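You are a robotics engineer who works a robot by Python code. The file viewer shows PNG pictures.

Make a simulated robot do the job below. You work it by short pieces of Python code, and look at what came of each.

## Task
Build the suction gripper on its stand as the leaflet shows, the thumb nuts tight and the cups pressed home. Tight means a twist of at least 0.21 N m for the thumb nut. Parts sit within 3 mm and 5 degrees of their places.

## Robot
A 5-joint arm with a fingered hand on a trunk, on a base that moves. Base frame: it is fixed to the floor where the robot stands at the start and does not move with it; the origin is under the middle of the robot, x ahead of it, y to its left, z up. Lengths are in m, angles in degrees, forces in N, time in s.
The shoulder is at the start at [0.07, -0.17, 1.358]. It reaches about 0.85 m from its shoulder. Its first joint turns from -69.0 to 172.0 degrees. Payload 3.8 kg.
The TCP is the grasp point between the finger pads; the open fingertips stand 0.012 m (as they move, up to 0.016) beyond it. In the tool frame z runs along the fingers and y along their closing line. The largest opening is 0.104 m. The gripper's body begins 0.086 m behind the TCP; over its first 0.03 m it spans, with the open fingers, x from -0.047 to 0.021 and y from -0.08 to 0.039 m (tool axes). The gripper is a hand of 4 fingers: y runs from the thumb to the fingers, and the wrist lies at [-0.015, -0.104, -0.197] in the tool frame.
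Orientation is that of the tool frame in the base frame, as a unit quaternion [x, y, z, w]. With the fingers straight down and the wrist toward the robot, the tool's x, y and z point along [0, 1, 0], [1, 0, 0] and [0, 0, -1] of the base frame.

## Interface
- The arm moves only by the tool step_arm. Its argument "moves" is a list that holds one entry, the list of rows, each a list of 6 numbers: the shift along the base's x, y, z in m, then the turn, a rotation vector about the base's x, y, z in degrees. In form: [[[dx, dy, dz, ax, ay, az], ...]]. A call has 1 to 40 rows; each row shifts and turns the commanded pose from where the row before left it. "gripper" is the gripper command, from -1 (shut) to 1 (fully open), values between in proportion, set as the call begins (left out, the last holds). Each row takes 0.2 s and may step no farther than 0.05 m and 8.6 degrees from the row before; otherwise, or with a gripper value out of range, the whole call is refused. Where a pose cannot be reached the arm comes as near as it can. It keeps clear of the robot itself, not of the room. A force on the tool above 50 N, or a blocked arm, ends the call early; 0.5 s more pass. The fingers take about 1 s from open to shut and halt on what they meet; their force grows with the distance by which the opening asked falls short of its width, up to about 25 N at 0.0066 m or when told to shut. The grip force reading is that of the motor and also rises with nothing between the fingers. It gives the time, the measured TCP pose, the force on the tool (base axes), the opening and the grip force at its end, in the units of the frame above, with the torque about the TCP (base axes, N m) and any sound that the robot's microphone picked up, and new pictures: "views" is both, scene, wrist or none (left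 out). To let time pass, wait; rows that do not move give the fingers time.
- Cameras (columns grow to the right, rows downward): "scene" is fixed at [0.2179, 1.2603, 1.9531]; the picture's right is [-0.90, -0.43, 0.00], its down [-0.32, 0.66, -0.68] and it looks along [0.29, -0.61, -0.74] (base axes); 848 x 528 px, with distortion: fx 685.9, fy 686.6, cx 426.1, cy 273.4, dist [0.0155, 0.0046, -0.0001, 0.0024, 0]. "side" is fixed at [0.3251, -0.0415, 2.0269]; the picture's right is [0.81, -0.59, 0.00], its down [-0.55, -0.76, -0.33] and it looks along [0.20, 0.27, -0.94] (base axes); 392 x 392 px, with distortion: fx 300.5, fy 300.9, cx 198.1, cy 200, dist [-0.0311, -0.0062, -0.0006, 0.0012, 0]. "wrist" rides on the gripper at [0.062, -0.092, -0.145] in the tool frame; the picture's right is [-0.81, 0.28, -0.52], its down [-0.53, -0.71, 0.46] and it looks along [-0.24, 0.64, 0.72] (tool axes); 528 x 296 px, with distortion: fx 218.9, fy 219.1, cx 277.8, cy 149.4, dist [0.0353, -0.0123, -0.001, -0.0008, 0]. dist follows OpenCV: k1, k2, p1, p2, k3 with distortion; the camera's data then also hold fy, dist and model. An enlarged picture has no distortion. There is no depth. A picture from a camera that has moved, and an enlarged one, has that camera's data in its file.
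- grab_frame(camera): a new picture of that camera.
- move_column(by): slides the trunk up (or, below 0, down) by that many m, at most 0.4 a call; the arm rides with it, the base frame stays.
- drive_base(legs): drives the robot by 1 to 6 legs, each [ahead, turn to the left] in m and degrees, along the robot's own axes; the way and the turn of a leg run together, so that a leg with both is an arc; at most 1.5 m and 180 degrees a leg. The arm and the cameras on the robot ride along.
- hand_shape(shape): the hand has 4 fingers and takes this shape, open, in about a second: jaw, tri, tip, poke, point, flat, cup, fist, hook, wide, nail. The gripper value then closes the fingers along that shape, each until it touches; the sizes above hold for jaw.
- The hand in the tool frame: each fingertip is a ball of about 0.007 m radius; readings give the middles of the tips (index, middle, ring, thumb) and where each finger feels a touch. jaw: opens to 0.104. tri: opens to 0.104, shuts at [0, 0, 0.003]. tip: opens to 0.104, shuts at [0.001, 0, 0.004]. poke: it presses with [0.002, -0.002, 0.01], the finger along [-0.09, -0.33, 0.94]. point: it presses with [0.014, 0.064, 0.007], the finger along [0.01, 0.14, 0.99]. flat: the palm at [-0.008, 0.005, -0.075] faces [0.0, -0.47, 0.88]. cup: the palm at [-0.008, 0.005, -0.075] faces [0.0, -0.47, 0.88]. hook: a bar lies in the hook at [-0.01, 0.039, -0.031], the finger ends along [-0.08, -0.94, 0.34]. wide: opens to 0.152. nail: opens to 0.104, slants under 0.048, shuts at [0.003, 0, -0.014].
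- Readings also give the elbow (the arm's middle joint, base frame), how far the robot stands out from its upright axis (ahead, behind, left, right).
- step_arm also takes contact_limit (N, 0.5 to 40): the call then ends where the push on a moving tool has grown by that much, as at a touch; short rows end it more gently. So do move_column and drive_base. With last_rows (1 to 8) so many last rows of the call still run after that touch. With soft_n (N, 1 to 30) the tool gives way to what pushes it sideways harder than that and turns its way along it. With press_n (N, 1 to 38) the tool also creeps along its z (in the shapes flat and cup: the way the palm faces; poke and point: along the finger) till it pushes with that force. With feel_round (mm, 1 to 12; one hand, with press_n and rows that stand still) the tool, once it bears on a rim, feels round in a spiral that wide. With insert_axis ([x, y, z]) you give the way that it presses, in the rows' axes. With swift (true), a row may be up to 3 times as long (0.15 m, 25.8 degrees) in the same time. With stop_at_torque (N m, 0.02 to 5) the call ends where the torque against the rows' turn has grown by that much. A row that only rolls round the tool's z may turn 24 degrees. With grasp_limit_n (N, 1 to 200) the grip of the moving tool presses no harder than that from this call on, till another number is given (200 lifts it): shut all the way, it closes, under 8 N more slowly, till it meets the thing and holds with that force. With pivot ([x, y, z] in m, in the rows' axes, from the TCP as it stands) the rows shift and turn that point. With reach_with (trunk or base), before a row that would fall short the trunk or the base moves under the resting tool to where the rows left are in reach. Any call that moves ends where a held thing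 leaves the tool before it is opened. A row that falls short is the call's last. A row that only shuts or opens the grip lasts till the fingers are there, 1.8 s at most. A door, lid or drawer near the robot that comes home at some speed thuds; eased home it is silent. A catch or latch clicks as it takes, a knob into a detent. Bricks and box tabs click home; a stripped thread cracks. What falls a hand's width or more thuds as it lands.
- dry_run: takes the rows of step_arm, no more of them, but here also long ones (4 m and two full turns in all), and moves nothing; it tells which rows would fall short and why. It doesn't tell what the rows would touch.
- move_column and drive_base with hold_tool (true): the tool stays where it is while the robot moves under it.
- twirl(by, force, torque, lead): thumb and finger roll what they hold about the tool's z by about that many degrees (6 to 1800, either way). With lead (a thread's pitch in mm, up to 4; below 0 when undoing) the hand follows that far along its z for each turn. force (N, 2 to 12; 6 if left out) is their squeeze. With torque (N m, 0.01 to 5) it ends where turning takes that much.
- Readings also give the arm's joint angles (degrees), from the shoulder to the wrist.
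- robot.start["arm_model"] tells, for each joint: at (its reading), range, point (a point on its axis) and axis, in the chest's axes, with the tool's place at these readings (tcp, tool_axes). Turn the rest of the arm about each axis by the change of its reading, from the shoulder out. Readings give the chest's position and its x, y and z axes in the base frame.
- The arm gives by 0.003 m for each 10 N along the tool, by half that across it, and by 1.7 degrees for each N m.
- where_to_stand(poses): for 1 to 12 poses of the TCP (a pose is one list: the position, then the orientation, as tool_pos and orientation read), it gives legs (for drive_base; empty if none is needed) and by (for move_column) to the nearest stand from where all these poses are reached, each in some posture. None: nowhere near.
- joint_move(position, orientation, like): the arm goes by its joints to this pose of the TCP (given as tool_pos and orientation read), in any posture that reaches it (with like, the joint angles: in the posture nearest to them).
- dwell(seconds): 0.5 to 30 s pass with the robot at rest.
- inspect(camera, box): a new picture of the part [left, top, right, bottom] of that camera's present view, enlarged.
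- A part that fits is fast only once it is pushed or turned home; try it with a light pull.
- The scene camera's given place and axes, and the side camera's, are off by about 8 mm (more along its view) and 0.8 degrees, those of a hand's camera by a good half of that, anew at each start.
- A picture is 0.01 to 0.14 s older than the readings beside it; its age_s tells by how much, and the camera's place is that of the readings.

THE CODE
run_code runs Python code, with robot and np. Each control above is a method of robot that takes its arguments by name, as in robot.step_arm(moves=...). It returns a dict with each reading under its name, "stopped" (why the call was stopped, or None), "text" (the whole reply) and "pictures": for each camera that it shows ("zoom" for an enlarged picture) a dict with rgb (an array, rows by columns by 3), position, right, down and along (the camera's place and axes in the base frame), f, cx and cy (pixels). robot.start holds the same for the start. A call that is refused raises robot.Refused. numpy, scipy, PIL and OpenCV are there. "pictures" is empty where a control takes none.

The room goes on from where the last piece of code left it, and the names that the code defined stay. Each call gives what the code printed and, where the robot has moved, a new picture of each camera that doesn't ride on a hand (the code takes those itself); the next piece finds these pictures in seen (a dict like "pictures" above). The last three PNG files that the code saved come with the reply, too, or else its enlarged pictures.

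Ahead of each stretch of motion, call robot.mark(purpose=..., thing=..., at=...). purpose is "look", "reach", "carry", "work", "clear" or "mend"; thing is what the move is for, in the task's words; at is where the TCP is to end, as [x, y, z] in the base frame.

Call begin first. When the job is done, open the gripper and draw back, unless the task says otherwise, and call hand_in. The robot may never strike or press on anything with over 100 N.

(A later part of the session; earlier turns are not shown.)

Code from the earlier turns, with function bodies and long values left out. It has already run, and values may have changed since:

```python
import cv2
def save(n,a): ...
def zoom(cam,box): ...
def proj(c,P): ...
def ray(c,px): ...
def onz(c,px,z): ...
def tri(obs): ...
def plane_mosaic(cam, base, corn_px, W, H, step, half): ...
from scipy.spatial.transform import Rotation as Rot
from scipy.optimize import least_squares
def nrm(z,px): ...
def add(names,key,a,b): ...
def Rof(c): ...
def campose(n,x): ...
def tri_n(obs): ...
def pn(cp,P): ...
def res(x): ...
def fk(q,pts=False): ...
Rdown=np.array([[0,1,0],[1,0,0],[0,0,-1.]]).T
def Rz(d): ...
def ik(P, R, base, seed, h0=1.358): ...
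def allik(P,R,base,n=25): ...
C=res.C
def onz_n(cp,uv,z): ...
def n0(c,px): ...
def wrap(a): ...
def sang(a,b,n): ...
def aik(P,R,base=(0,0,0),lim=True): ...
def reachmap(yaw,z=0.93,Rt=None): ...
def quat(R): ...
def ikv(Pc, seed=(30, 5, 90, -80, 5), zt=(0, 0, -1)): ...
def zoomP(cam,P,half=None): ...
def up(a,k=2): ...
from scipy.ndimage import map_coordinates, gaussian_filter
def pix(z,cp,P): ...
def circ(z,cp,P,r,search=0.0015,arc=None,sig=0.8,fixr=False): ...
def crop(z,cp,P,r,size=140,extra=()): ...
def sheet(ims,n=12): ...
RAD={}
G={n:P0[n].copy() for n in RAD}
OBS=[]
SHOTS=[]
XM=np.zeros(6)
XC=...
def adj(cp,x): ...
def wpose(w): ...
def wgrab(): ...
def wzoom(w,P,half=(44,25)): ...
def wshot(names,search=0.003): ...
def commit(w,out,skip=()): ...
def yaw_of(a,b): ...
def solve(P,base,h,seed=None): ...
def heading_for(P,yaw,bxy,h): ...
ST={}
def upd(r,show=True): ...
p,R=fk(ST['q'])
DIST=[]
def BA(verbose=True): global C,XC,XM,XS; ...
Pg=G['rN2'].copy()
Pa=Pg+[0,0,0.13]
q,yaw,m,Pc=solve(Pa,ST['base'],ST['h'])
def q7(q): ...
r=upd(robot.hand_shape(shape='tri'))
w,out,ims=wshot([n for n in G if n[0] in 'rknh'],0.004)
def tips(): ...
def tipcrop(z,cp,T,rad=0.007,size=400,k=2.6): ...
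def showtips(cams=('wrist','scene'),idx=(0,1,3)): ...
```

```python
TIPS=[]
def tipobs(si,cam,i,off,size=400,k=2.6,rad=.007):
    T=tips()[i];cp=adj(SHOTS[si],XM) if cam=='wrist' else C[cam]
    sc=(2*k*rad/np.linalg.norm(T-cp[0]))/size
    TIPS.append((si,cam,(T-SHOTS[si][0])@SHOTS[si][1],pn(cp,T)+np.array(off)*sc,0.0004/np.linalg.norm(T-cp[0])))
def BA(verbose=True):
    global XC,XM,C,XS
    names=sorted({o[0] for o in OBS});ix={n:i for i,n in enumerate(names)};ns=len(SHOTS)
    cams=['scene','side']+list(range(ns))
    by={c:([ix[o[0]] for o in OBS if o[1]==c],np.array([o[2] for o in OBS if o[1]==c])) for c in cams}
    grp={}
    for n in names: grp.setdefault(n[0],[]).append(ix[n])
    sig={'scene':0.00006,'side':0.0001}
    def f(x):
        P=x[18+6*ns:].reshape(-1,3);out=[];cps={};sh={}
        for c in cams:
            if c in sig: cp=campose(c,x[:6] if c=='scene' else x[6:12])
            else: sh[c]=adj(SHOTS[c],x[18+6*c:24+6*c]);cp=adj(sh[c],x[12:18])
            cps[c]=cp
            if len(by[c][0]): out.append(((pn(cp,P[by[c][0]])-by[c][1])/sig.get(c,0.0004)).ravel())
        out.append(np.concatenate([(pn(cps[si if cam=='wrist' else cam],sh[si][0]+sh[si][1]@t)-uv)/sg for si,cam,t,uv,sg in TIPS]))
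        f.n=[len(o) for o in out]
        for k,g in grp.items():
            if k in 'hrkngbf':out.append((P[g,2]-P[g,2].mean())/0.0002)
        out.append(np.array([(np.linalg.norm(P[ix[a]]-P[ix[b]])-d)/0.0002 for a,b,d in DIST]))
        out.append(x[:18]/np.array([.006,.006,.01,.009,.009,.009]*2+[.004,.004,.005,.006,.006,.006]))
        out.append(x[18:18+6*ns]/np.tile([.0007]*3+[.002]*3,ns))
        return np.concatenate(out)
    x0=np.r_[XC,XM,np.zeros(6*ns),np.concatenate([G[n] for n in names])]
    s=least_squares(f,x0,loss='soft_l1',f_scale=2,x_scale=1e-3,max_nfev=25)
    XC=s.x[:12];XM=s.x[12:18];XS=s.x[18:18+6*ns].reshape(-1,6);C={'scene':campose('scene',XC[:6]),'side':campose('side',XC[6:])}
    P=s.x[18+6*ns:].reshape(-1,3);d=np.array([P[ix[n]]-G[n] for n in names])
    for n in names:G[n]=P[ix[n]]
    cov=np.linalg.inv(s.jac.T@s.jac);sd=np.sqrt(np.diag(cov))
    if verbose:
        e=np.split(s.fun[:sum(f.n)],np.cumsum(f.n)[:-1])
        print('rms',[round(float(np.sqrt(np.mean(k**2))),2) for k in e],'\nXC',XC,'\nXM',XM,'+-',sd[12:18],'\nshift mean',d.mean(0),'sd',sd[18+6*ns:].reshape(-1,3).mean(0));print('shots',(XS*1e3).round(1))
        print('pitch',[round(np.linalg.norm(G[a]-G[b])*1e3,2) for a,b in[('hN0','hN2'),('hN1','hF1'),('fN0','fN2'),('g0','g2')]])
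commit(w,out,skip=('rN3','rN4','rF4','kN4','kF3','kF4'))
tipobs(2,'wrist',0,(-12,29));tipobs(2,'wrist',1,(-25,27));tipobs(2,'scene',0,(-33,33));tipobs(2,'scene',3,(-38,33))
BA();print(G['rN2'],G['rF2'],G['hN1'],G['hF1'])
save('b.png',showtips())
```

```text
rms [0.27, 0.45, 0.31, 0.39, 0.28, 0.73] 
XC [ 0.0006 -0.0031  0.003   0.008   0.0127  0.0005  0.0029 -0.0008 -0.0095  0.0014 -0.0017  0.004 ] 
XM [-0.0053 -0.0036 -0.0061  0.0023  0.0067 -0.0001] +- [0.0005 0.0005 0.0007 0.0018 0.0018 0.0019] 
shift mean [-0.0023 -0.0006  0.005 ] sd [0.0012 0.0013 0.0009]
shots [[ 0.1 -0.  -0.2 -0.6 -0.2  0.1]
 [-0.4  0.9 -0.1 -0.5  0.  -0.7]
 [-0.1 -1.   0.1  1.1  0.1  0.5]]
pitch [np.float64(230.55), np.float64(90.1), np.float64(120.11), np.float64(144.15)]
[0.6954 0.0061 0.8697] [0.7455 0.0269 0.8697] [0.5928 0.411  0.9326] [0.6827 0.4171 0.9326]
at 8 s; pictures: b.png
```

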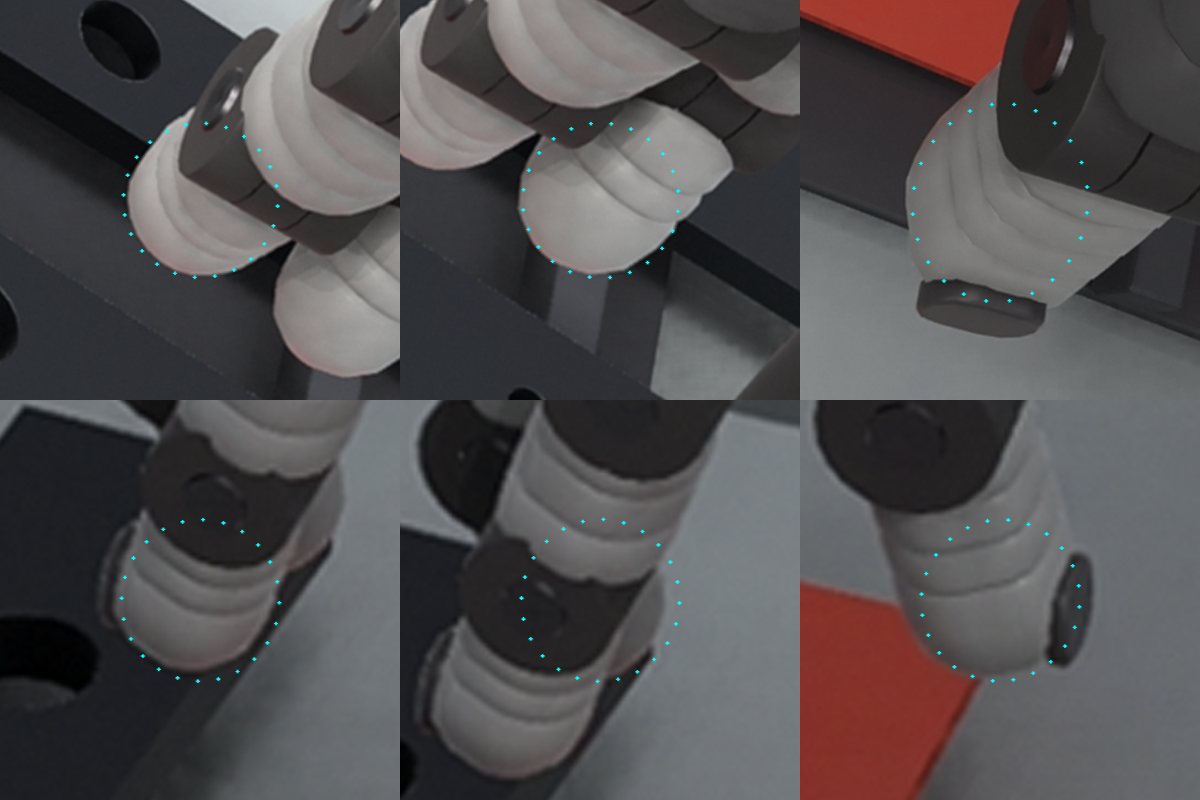

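```python
DIST[:]=[('hN0','hN2',.23),('hF0','hF2',.23),('hN1','hF1',.09),('fN0','fN2',.12),('fF0','fF2',.12),('g0','g2',.144),('b0','b2',.144)]
BA()
def edge_profile(z,cp,P,d,along,L=0.015,span=(-0.03,0.07)):
    s=np.arange(span[0],span[1],0.0001);t=np.linspace(-L,L,21)
    pts=P+s[:,None,None]*d+t[None,:,None]*along
    px=pix(z,cp,pts);return s,np.stack([map_coordinates(z['rgb'][...,k].astype(float),[px[...,1],px[...,0]],order=1,mode='nearest').mean(1) for k in range(3)],1)
d=Rz(3.82)@[1,0,0];al=Rz(3.82)@[0,1,0];Pm=G['rN2']+al*0.029
z=zoomP('scene',Pm);s_,pr=edge_profile(z,C['scene'],Pm,d,al,span=(-.03,.075));red=pr[:,0]-pr[:,2];th=(red.max()+red.min())/2
print('edges',s_[1:][np.diff((red>th).astype(int))!=0])
def gval(w):return float(np.clip(w/0.104*2-1,-1,1))
def mkrows(way,P0=None,R0=None,vmax=0.035,rmax=6.5,ease=True,nmin=2,blend=0.0,seed=None,yawoff=None):
    """rows through the way points with the tool upright and the heading that the arm needs"""
    P0=ST['P'] if P0 is None else P0;R0=ST['R'] if R0 is None else R0
    pts=np.array([P0]+[np.array(p,float) for p in way])
    if blend>0 and len(pts)>2:
        new=[pts[0]]
        for a,b,c in zip(pts[:-2],pts[1:-1],pts[2:]):
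            la=np.linalg.norm(b-a);lc=np.linalg.norm(c-b);ra=min(blend,la*.5);rc=min(blend,lc*.5)
            p1=b+(a-b)/la*ra;p2=b+(c-b)/lc*rc
            new+=[(1-t)**2*p1+2*t*(1-t)*b+t*t*p2 for t in np.linspace(0,1,7)]
        pts=np.array(new+[pts[-1]])
    seg=np.linalg.norm(np.diff(pts,axis=0),axis=1);cum=np.r_[0,np.cumsum(seg)]
    ss=np.linspace(0,cum[-1],max(8,int(cum[-1]/0.008)));dense=np.stack([np.interp(ss,cum,pts[:,k]) for k in range(3)],1)
    q=ST['q'] if seed is None else seed;ys=[];mm=99
    for p in dense:
        q,y,m,_=solve(p,ST['base'],ST['h'],q);ys.append(y);mm=min(mm,m)
    assert mm>0.5,('out of reach',mm)
    ys=np.degrees(np.unwrap(np.radians(ys)))
    cost=np.r_[0,np.cumsum(np.maximum(np.diff(ss)/vmax,abs(np.diff(ys))/rmax))]+np.arange(len(ss))*1e-9
    n=max(nmin,int(np.ceil(cost[-1]+(1.5 if ease else 0))))
    wt=np.ones(n)
    if ease and n>=4: wt[0]=.55;wt[-1]=.3;wt[-2]=.7
    u=np.cumsum(wt)/wt.sum()*cost[-1];sk=np.interp(u,cost,ss)
    rows=[];Pp=P0;Rp=R0;q=ST['q'] if seed is None else seed
    for s in sk:
        p=np.array([np.interp(s,cum,pts[:,k]) for k in range(3)]);q,y,m,_=solve(p,ST['base'],ST['h'],q);R=Rz(y)@Rdown
        rows.append(np.r_[p-Pp,np.degrees(Rot.from_matrix(R@Rp.T).as_rotvec())].tolist());Pp=p;Rp=R
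    mkrows.end=(Pp,Rp,y,q,mm)
    return rows
def go(way,grip=None,still=0,show=True,mk={},**kw):
    rows=mkrows(way,**mk)+[[0]*6]*still
    if grip is not None:kw['gripper']=gval(grip)
    r=upd(robot.step_arm(moves=[rows],**kw),show)
    if show:print('    aim',mkrows.end[0],'yaw %.2f'%mkrows.end[2],'err',((ST['P']-mkrows.end[0])*1e3).round(1),'rows',len(rows))
    return r
Pg=G['rN2'].copy()
r=go([Pg+[0,0,0.027]],grip=0.039,mk=dict(vmax=.025));print(r['fingertips'],r['chest position'],r['joint angles'],mkrows.end[3])
w,out,ims=wshot([n for n in G if n[0] in 'rk'],0.002)
for o in out:print(o[0],o[2],end='; ')
save('a.png',sheet(ims,8));save('b.png',showtips());save('c.png',up(w['rgb'],2))
```

```text
rms [0.27, 0.46, 0.31, 0.39, 0.28, 0.82] 
XC [ 0.0009 -0.0038  0.0055  0.008   0.0127  0.0004  0.0031 -0.0005 -0.0079  0.0013 -0.0018  0.0039] 
XM [-0.0053 -0.0036 -0.0059  0.0023  0.0067  0.    ] +- [0.0005 0.0005 0.0007 0.0018 0.0018 0.0019] 
shift mean [-0.0001 -0.0006  0.0003] sd [0.0011 0.0008 0.0008]
shots [[-0.  -0.2 -0.1 -0.5 -0.4  0.2]
 [-0.4  0.9 -0.1 -0.6  0.1 -0.8]
 [ 0.  -0.8  0.1  0.9  0.2  0.5]]
pitch [np.float64(230.12), np.float64(89.97), np.float64(119.94), np.float64(143.94)]
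edges [-0.0177  0.0171  0.0336  0.0687]
t 9.6 P [0.6955 0.0057 0.8974] yaw 2.75 tilt [0.07 0.41] F [1.2, 0.3, 0.9] T [0.0, 0.02, 0.03] w 0.0401 gf 0.2 stop None
    joints allow a turn about the tool's z of: [0.0, 0.0]
    aim [0.6952 0.006  0.8969] yaw 3.14 err [ 0.3 -0.3  0.5] rows 6
[[0.0091, 0.0259, 0.0038], [-0.0098, 0.0262, 0.0032], [-0.0253, -0.0066, -0.0548], [-0.0006, -0.0269, 0.0025]] [0.0, 0.0011, 1.3578] [25.9, 13.9, 0.0, 73.6, 0.0, -64.9, 21.5] [ 25.8006  13.8782  73.6421 -65.0045  21.0497]
rN0 [-0.0001 -0.0017  0.    ]; rN1 [-0.0001 -0.0013  0.    ]; rN2 [-0.0001 -0.0009  0.    ]; rN3 [ 0.002  -0.0009  0.    ]; rN4 [-0.0003  0.      0.    ]; rF0 [-0.0003 -0.0018  0.    ]; rF1 [-0.0003 -0.0014  0.    ]; rF2 [-0.0004 -0.0011  0.    ]; rF3 [-0.0004 -0.0004  0.    ]; rF4 [0.0018 0.0017 0.    ]; kN0 [-0.0007 -0.0016  0.    ]; kN1 [-0.0009 -0.0013  0.    ]; kN2 [-0.0006 -0.0003  0.    ]; kN3 [-0.0008 -0.0001  0.    ]; kN4 [0.0019 0.0004 0.    ]; kF0 [-0.001  -0.0015  0.    ]; kF1 [-0.0011 -0.0012  0.    ]; kF2 [-0.0014 -0.0009  0.    ]; kF3 [0.0004 0.0006 0.    ]; kF4 [-0.0008 -0.0021  0.    ];
at 10 s; pictures: scene, side, a.png, b.png, c.png
```

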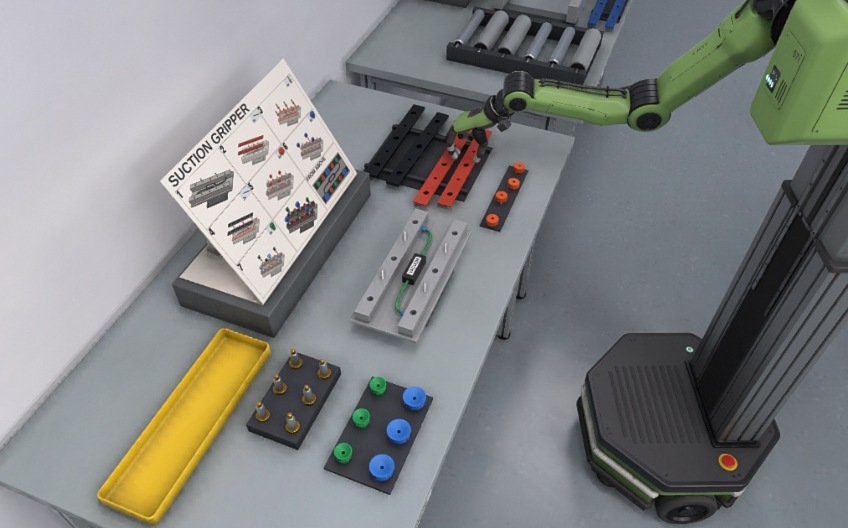

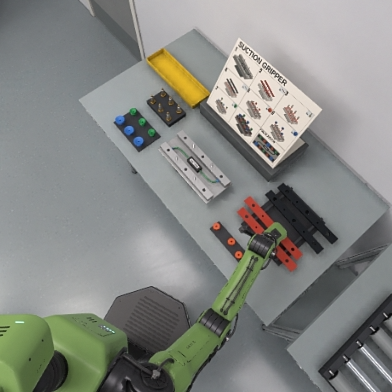

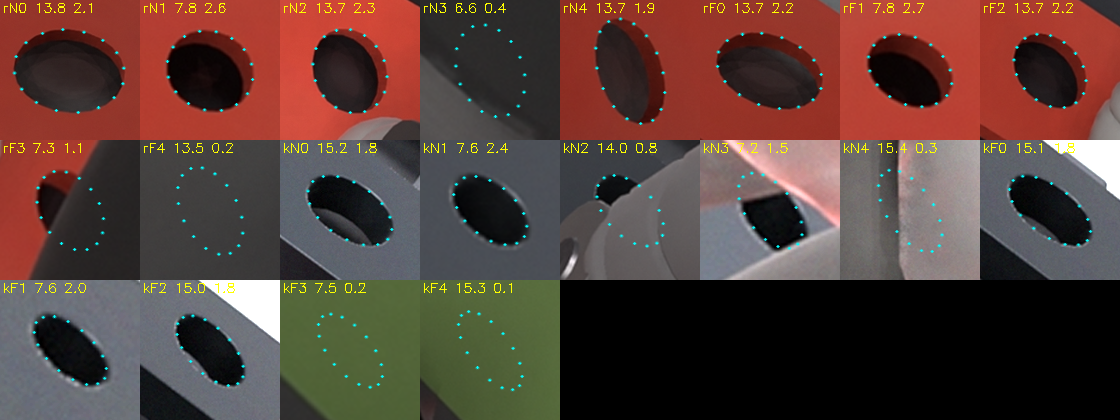

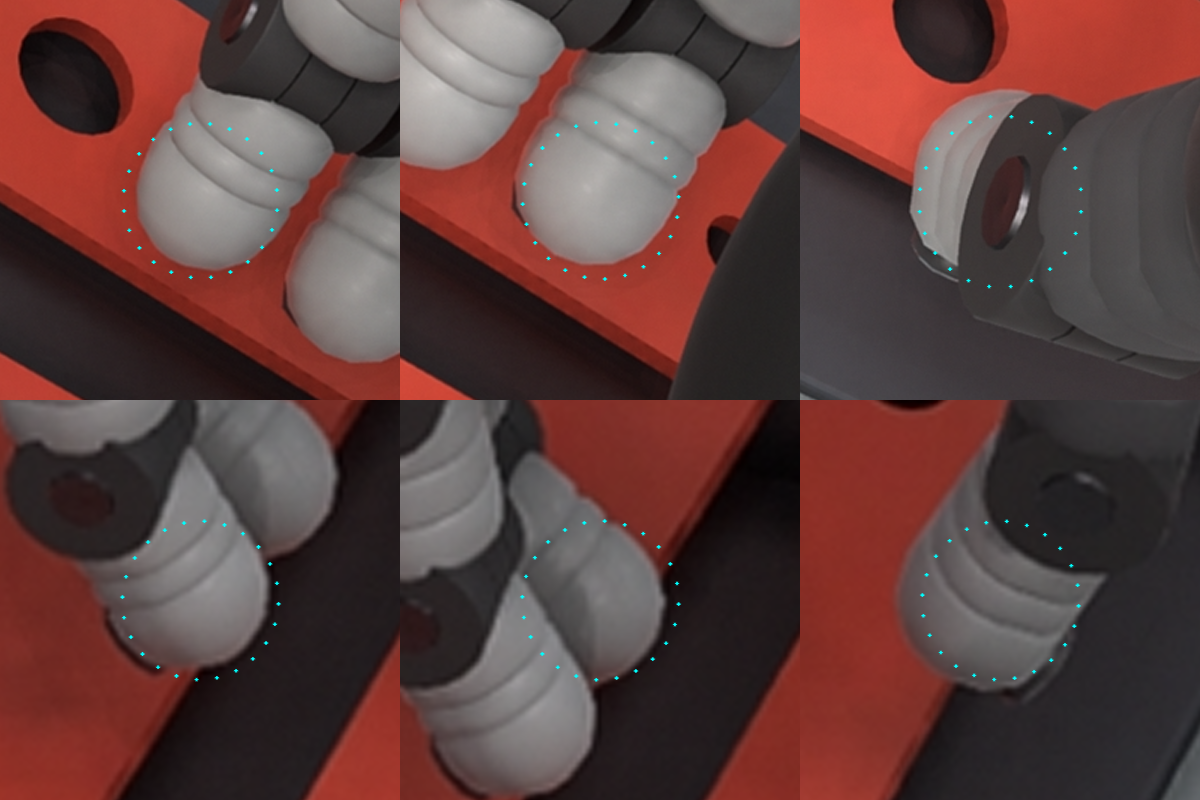

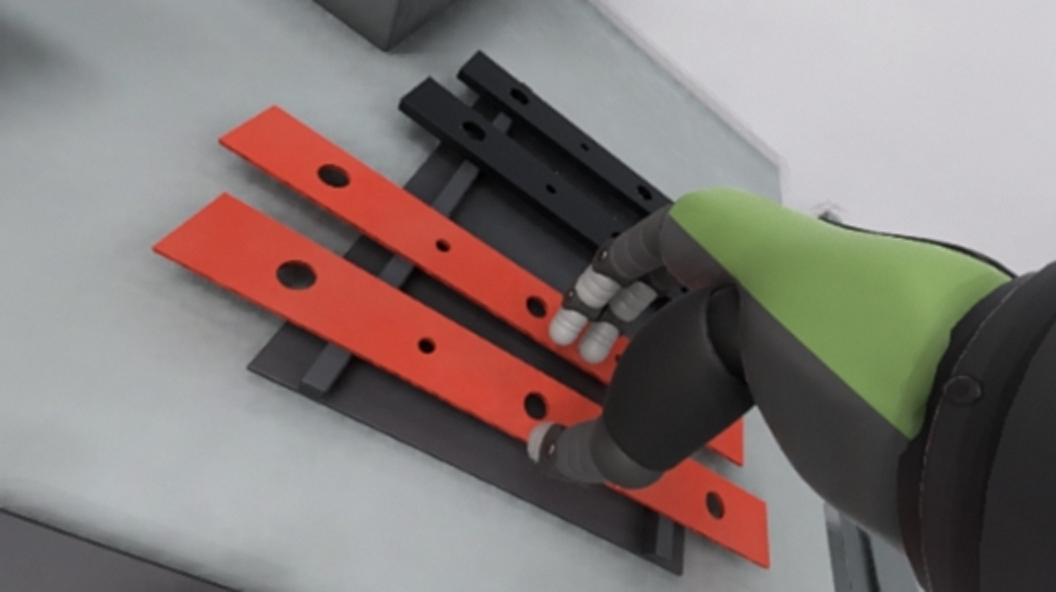

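```python
commit(w,out,skip=('rN3','rF3','rF4','kN2','kN3','kN4','kF3','kF4'))
tipobs(3,'wrist',0,(8,-2));tipobs(3,'wrist',1,(-10,-8));tipobs(3,'scene',0,(-8,-8));tipobs(3,'scene',3,(-17,2))
BA()
Pg=G['rN2']+Rz(3.82)@[-0.001,0,0]+[0,0,0.0015];print(Pg)
r=go([Pg],contact_limit=3,mk=dict(vmax=.008));print(r['fingertips'])
save('b.png',showtips());
w=wgrab();z=wzoom(w,G['rN2']+[0.008,0,0],(70,40));save('c.png',up(z['rgb'],2))
```

```text
rms [0.27, 0.48, 0.28, 0.37, 0.26, 0.26, 1.35] 
XC [ 0.0007 -0.0038  0.0056  0.0079  0.0128 -0.0002  0.0026 -0.0002 -0.0081  0.0011 -0.0018  0.0033] 
XM [-0.0056 -0.0035 -0.0066  0.0016  0.0073 -0.0001] +- [0.0004 0.0004 0.0006 0.0017 0.0016 0.0017] 
shift mean [-0.0004 -0.0003 -0.0001] sd [0.001  0.0007 0.0007]
shots [[ 0.1  0.  -0.1 -0.7 -0.1  0.2]
 [-0.4  1.2  0.2 -0.4 -0.  -0.4]
 [ 0.3 -0.3  0.5  1.4  0.2  0.9]
 [-0.4 -0.7 -0.9 -0.5 -0.1 -0.5]]
pitch [np.float64(230.13), np.float64(89.97), np.float64(119.94), np.float64(143.94)]
[0.6937 0.0056 0.8714]
t 11.1 P [0.6944 0.006  0.873 ] yaw 4.30 tilt [ 0.01 -0.16] F [-0.1, -0.4, 3.0] T [0.02, -0.11, -0.03] w 0.0397 gf 0.0 stop None
    touch: [-, [-0.0097, 0.0351, 0.004], -, -] | joints allow a turn about the tool's z of: [0.0, 0.0]
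    aim [0.6937 0.0056 0.8714] yaw 3.93 err [0.7 0.4 1.6] rows 5
[[0.0091, 0.0259, 0.0038], [-0.0091, 0.0246, 0.0024], [-0.0253, -0.0066, -0.0548], [0.0003, -0.0265, 0.0026]]
at 11 s; pictures: scene, side, b.png, c.png
```

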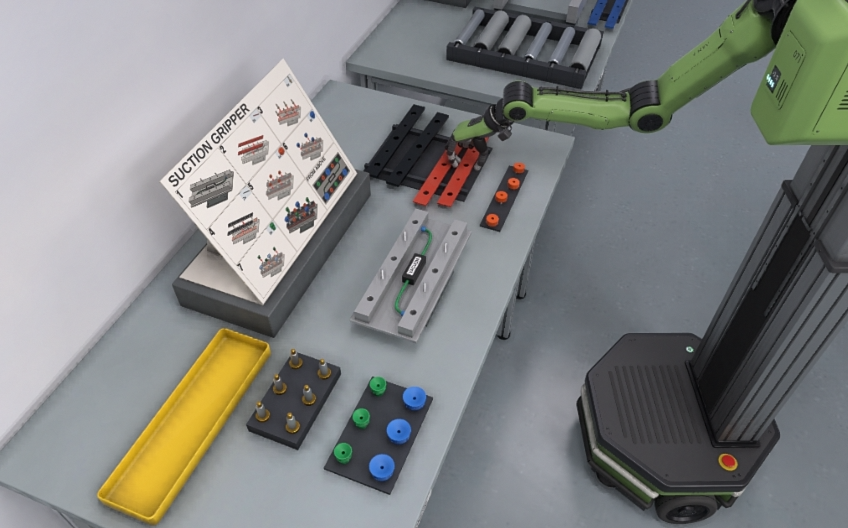

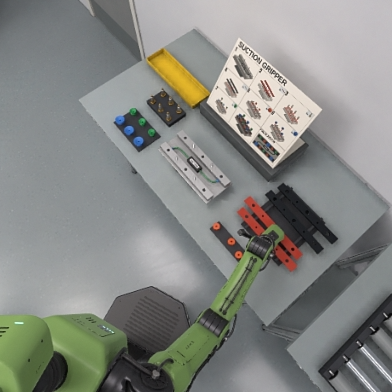

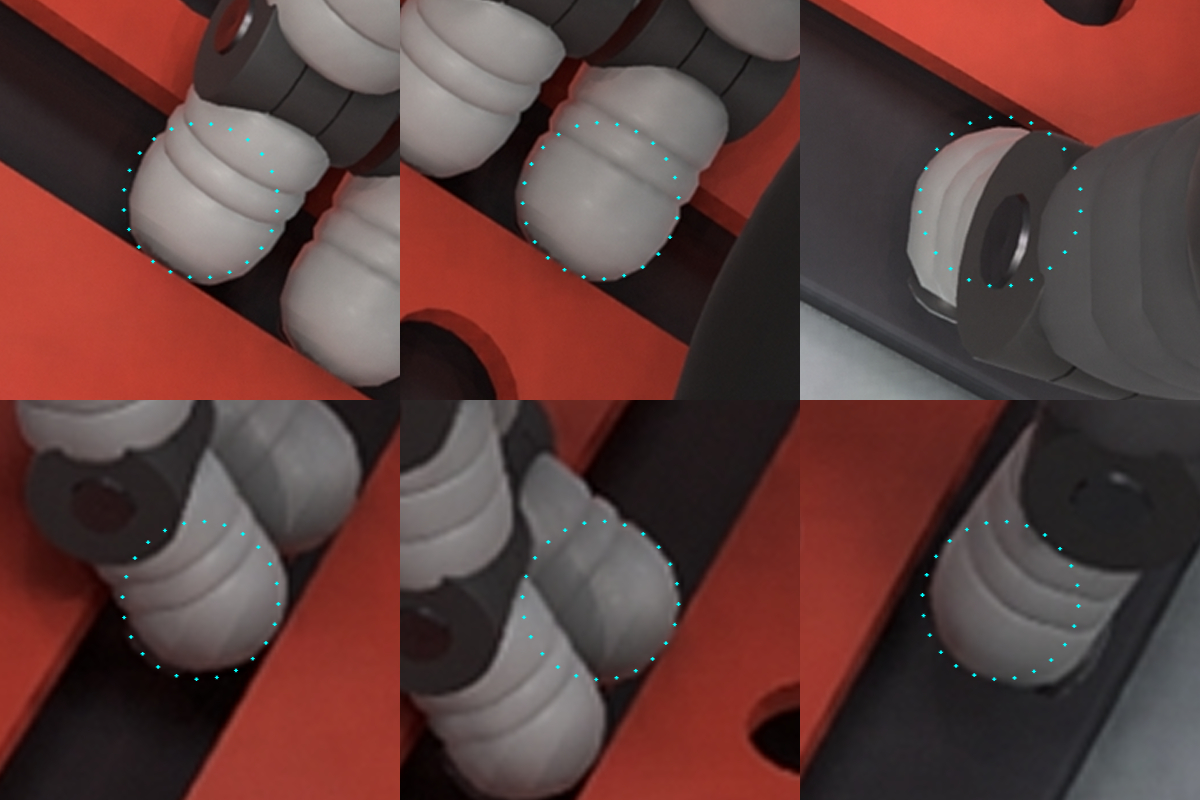

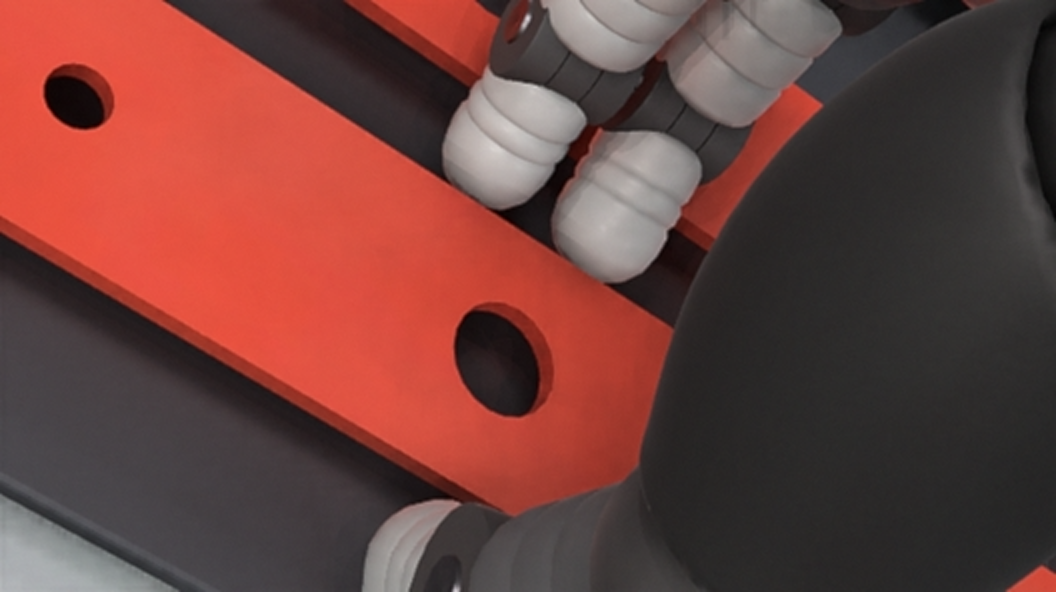

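```python
import re,ast
def drytips(row):
    t=robot.dry_run(moves=[[row]])['text'];return np.array(ast.literal_eval(t.split('(base frame):')[1].strip().split('\n')[0]))
a=np.mean([drytips([d,d,d,0,0,0])-d for d in np.arange(0,0.001,0.0002).tolist()],0);print(a,'\n',tips())
r=upd(robot.step_arm(moves=[[[0]*6]],gripper=-1,grasp_limit_n=10));print(r['fingertips'])
save('b.png',showtips());
w=wgrab();z=wzoom(w,G['rN2']+[0.0,0,0],(70,40));save('c.png',up(z['rgb'],2))
```

```text
[[ 0.7186  0.0172  0.8672]
 [ 0.719  -0.001   0.8684]
 [ 0.6882 -0.019   0.9264]
 [ 0.6664  0.0042  0.8684]] 
 [[ 0.7195  0.017   0.8692]
 [ 0.7196 -0.0012  0.8706]
 [ 0.6897 -0.0196  0.9279]
 [ 0.668   0.0043  0.8704]]
t 12.0 P [0.6946 0.0056 0.872 ] yaw 4.30 tilt [ 0.01 -0.16] F [0.0, -0.2, 0.3] T [0.01, -0.03, 0.0] w 0.0332 gf 9.7 stop None
    mean force: [-0.28, -0.28, 1.18] | touch: [[0.0094, 0.0164, 0.0034], [-0.0093, 0.0166, 0.0027], -, [0.0001, -0.0176, 0.0032]] | joints allow a turn about the tool's z of: [0.0, 0.0]
[[0.0089, 0.0219, 0.0045], [-0.009, 0.0218, 0.0034], [-0.0246, -0.0074, -0.0559], [-0.0002, -0.0245, 0.0027]]
at 12 s; pictures: scene, side, b.png, c.png
```

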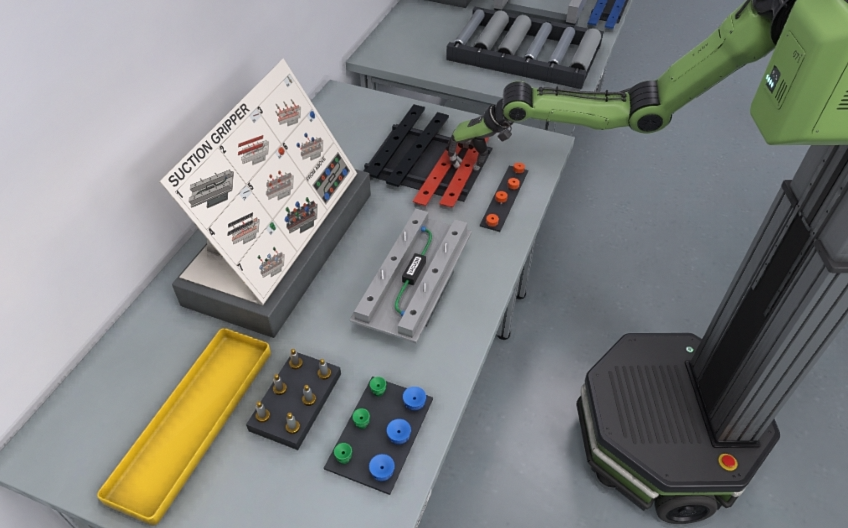

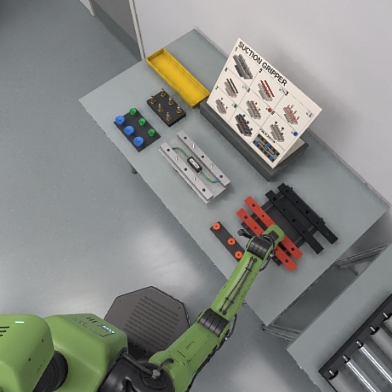

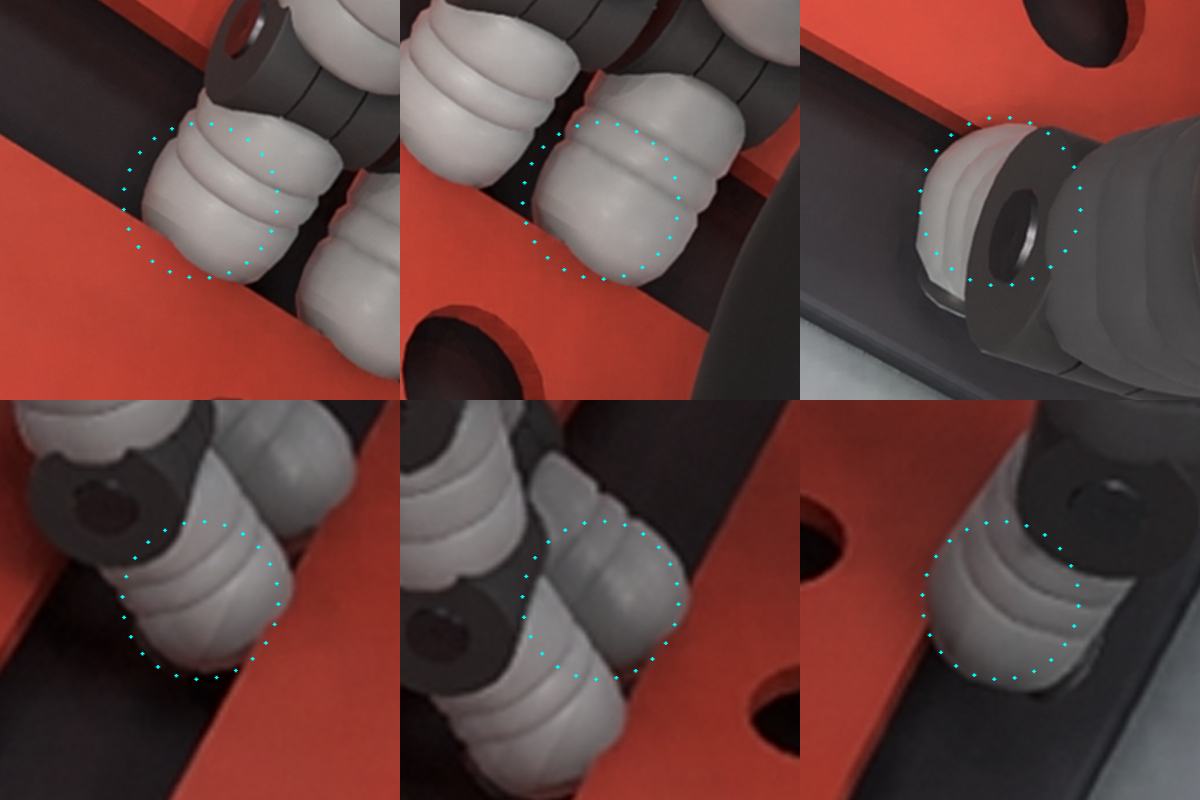

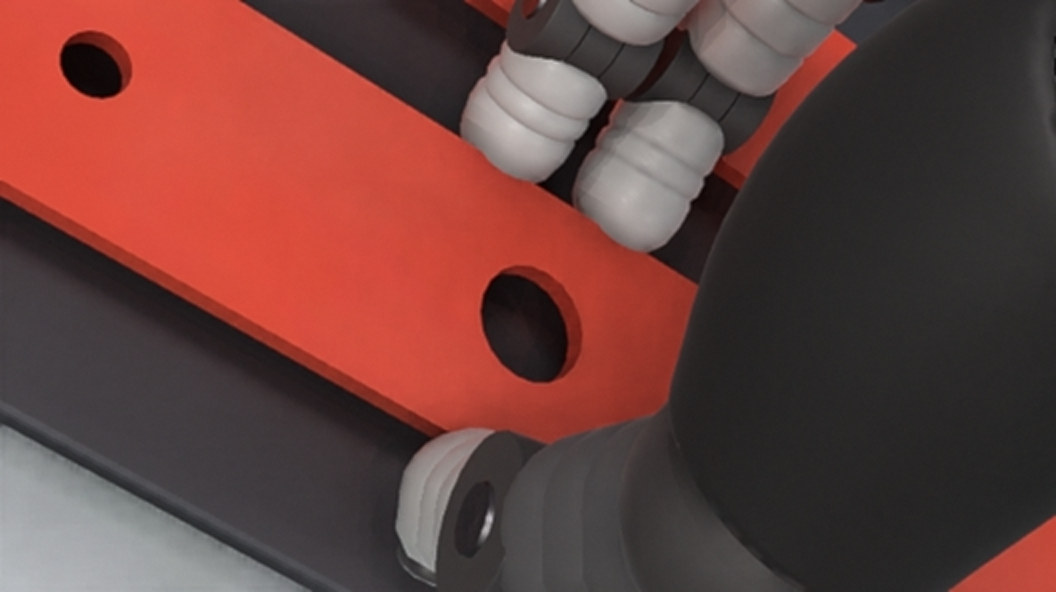

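```python
CMD={}
def resync():
    ds=np.arange(0,0.001,0.00025).tolist()
    a=np.mean([drytips([d,d,d,0,0,0])-d for d in ds],0)
    b=np.mean([drytips([d,d,d,0,0,180])-d for d in ds[::2]],0);c=np.mean([drytips([d,d,d,180,0,0])-d for d in ds[::2]],0)
    CMD['P']=np.r_[((a+b)/2).mean(0)[:2],((a+c)/2).mean(0)[2]];CMD['R']=ST['R'].copy()
def steps(rows,show=True,**kw):
    r=upd(robot.step_arm(moves=[[list(map(float,k)) for k in rows]],**kw),show)
    if r['stopped'] or any(k in kw for k in('press_n','soft_n','feel_round')) or 'short' in r['text']: resync()
    else:
        for k in rows: CMD['P']=CMD['P']+k[:3];CMD['R']=Rot.from_rotvec(np.radians(k[3:])).as_matrix()@CMD['R']
    return r
def go(way,grip=None,still=0,show=True,mk={},**kw):
    rows=mkrows(way,P0=CMD['P'],R0=CMD['R'],**mk)+[[0]*6]*still
    if grip is not None:kw['gripper']=gval(grip)
    r=steps(rows,show,**kw)
    if show:print('    aim',mkrows.end[0],'yaw %.2f'%mkrows.end[2],'err',((ST['P']-mkrows.end[0])*1e3).round(1),'rows',len(rows),'margin %.0f'%mkrows.end[4])
    return r
resync();print(CMD['P'],ST['P'])
CMD['R']=Rot.from_rotvec(np.radians([0,0,0])).as_matrix()@CMD['R']
Ptake=ST['P'].copy();Rtake=ST['R'].copy()
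# gasket holes in the tool frame at the take
robot.mark(purpose='carry',thing='red gasket, to the far rail',at=(G['hF1']+[0,0,0.005]).tolist())
r=go([CMD['P']+[0,0,0.03],CMD['P']+[-0.01,0,0.13]],mk=dict(vmax=.025,blend=.02));print(r['fingertips'])
w=wgrab();save('c.png',up(w['rgb'],2));save('b.png',up(zoomP('scene',ST['P'],(105,65))['rgb'],2))
```

```text
[0.6933 0.0063 0.8713] [0.6946 0.0056 0.872 ]
t 14.1 P [0.6836 0.0062 1.0009] yaw 0.49 tilt [-0.08  0.08] F [-0.2, -0.5, -0.2] T [0.01, 0.01, 0.0] w 0.0227 gf 10.1 stop None
    touch: [[0.0082, 0.0121, 0.0053], [-0.0088, 0.0121, 0.0035], -, [-0.004, -0.0204, 0.0112]] | joints allow a turn about the tool's z of: [0.0, 0.0]
    aim [0.6833 0.0063 1.0013] yaw 0.56 err [ 0.3 -0.1 -0.4] rows 7 margin 29
[[0.0079, 0.017, 0.0041], [-0.0087, 0.0176, 0.0031], [-0.0251, -0.0041, -0.0662], [0.0007, -0.0184, 0.0033]]
at 14 s; pictures: scene, side, c.png, b.png
```

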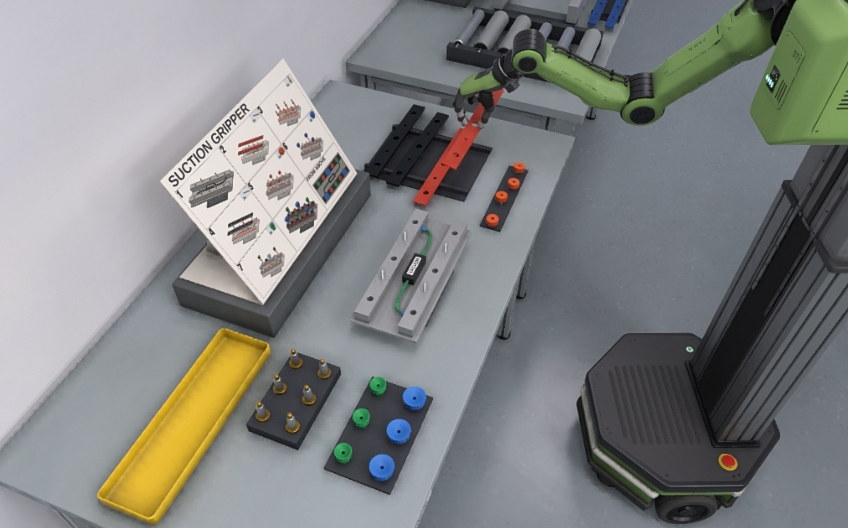

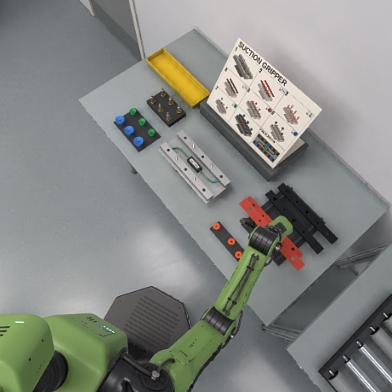

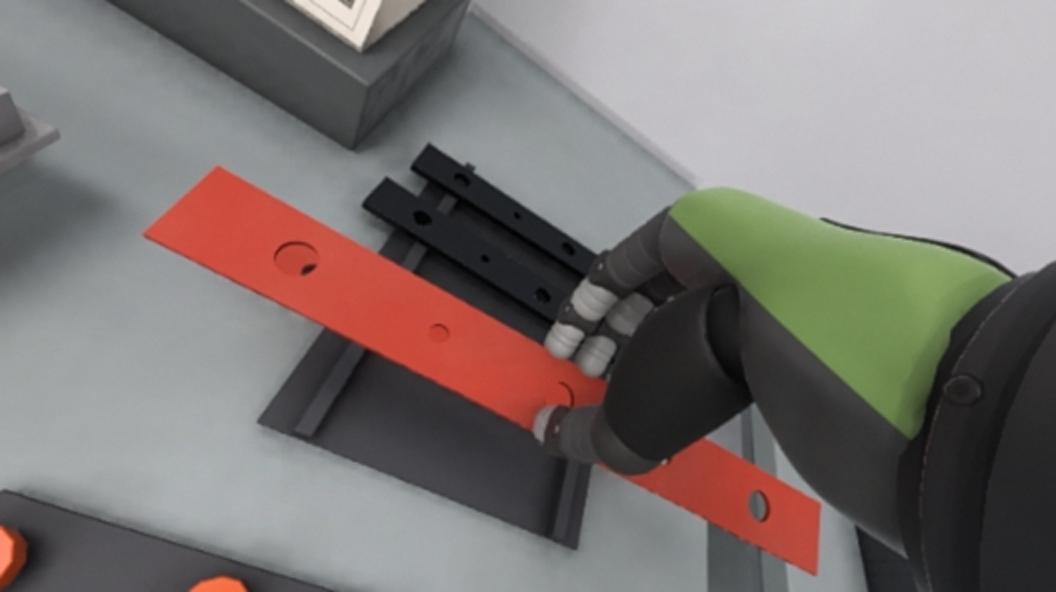

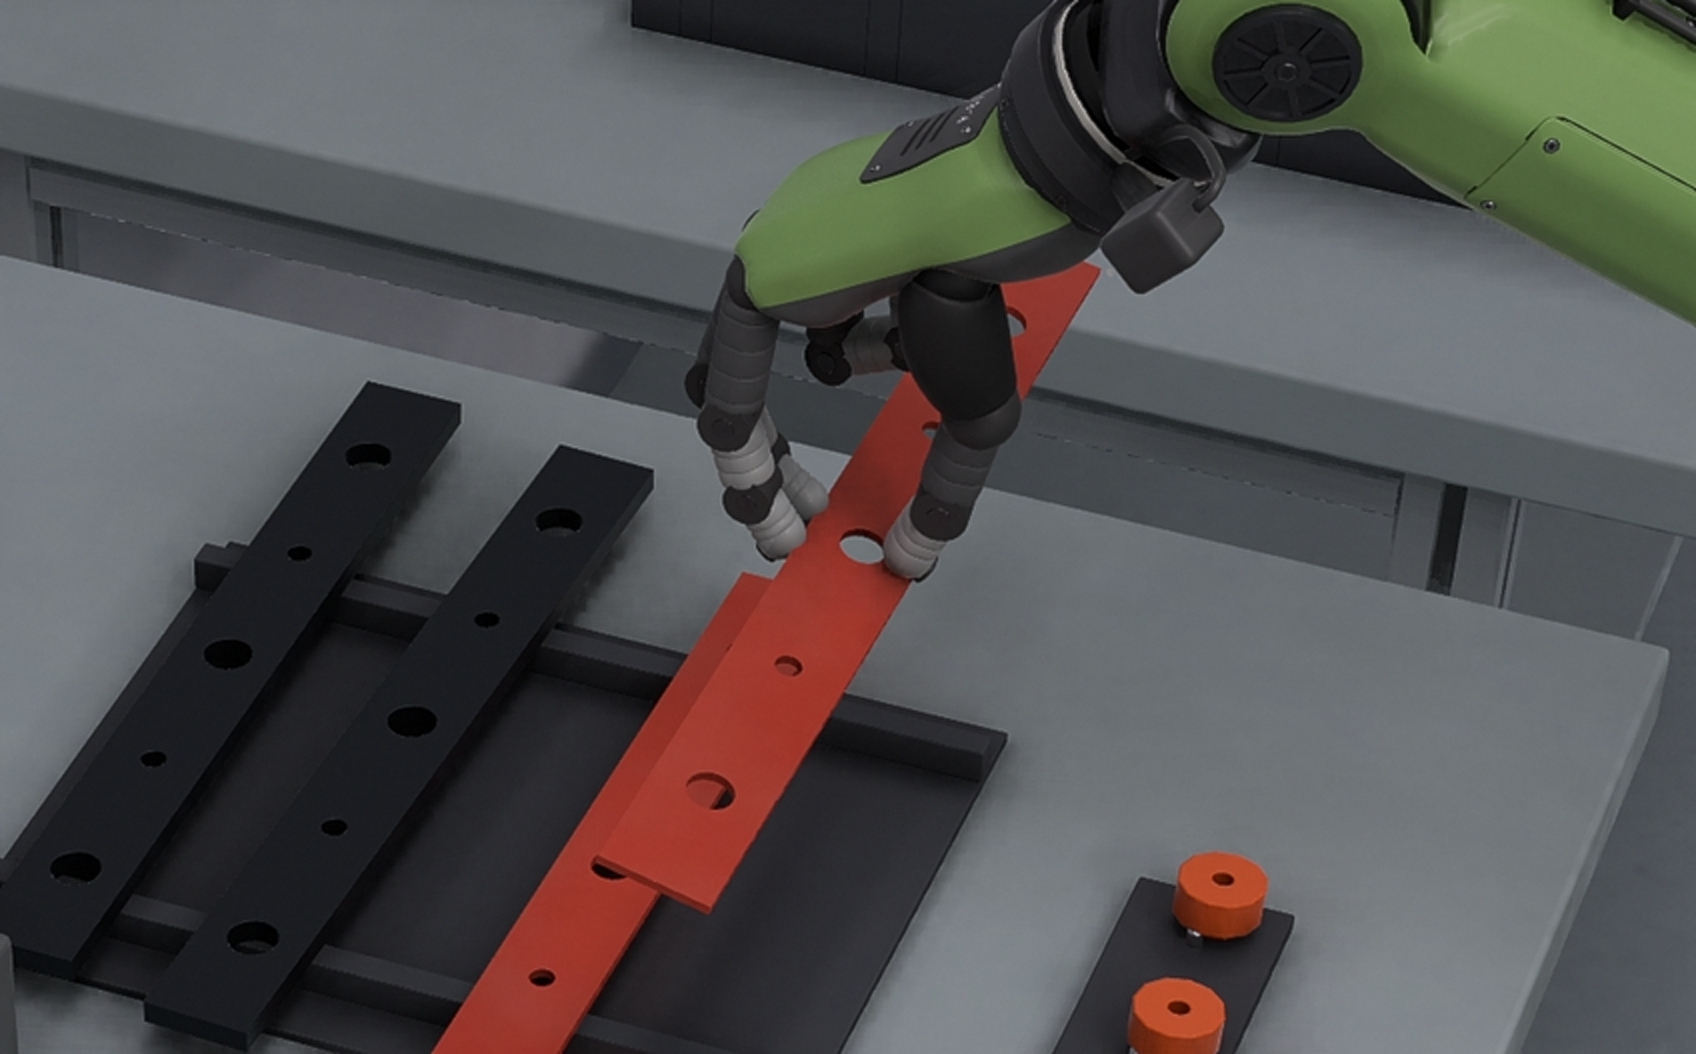

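```python
def circ3(z,cp,P,Rb,r,search=0.0015,**kw):
    # circle in the plane of frame Rb
    cp2=((cp[0]-P)@Rb,Rb.T@cp[1]);c,rr,sc=circ(z,cp2,np.zeros(3),r,search=search,**kw)
    im=crop(z,cp2,c,rr);return P+Rb@c,rr,sc,im
BARY=np.array([0.115,0.0575,0,-0.0575,-0.115])
def barfit(Pc,Rb,kind='r',cams=('scene','side','wrist'),search=0.002,minsc=None,iters=2,show='a.png',prior=(0.003,0.1),idx=range(5)):
    """pose of a bar (centre of top face, frame with y along the bar) from its holes"""
    rad=[RAD[kind+'N%d'%i] for i in range(5)];w=wgrab();Z={};minsc=minsc or (1.45 if kind=='r' else 1.3)
    for it in range(iters):
        obs=[];ims=[]
        for cam in cams:
            for i in idx:
                P=Pc+Rb@[0,BARY[i],0]
                if (cam,i) not in Z: Z[cam,i]=wzoom(w,P) if cam=='wrist' else zoomP(cam,P)
                z=Z[cam,i]
                if z is None:continue
                cp=wpose(z) if cam=='wrist' else C[cam]
                c,r,sc,im=circ3(z,cp,P,Rb,rad[i],search=search if it==0 else 0.0006)
                ok=sc>minsc and abs(r-rad[i])<0.0004
                cv2.putText(im,'%s%d %.1f %.1f'%(cam[:2],i,r*2e3,sc),(2,12),0,.45,(0,255,0) if ok else (255,255,0));ims.append(im)
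                if ok:obs.append((cp,i,pn(cp,c),np.linalg.norm(c-cp[0]),cam))
        def f(x):
            R=Rot.from_rotvec(x[3:]).as_matrix()@Rb
            return np.r_[np.concatenate([(pn(cp,Pc+x[:3]+R@[0,BARY[i],0])-uv)*d/(0.0005 if cam=='wrist' else 0.00015) for cp,i,uv,d,cam in obs]),x[:3]/prior[0],x[3:]/prior[1]]
        s=least_squares(f,np.zeros(6),loss='soft_l1',x_scale=1e-3);Pc=Pc+s.x[:3];Rb=Rot.from_rotvec(s.x[3:]).as_matrix()@Rb
    if show:save(show,sheet(ims,8))
    print('bar',Pc,'yaw %.2f'%np.degrees(np.arctan2(-Rb[0,1],Rb[1,1])),'pitch(+y end up) %.2f'%np.degrees(np.arcsin(Rb[2,1])),'n',len(obs),'res',np.round(s.fun[:-6],1))
    barfit.obs=obs
    return Pc,Rb
Rb0=Rz(0.3)@Rot.from_euler('y',-11,degrees=True).as_matrix();Pb0=ST['P']+[-0.004,0,-0.006]
Pb,Rb=barfit(Pb0,Rb0,search=0.004)
print((Pb-ST['P'])@ST['R'])
save('b.png',showtips());save('c.png',up(zoomP('scene',ST['P'])['rgb'][130:400,270:600],4))
```

```text
bar [0.6795 0.006  0.9954] yaw 1.35 pitch(+y end up) -3.06 n 8 res [-0.5  0.1 -0.2  0.1  0.1 -0.8 -1.   0.5 -0.1  0.2 -0.2  0.3  1.9 -2.5 -0.6 -4.1]
[-0.0001 -0.0041  0.0056]
at 14 s; pictures: a.png, b.png, c.png
```

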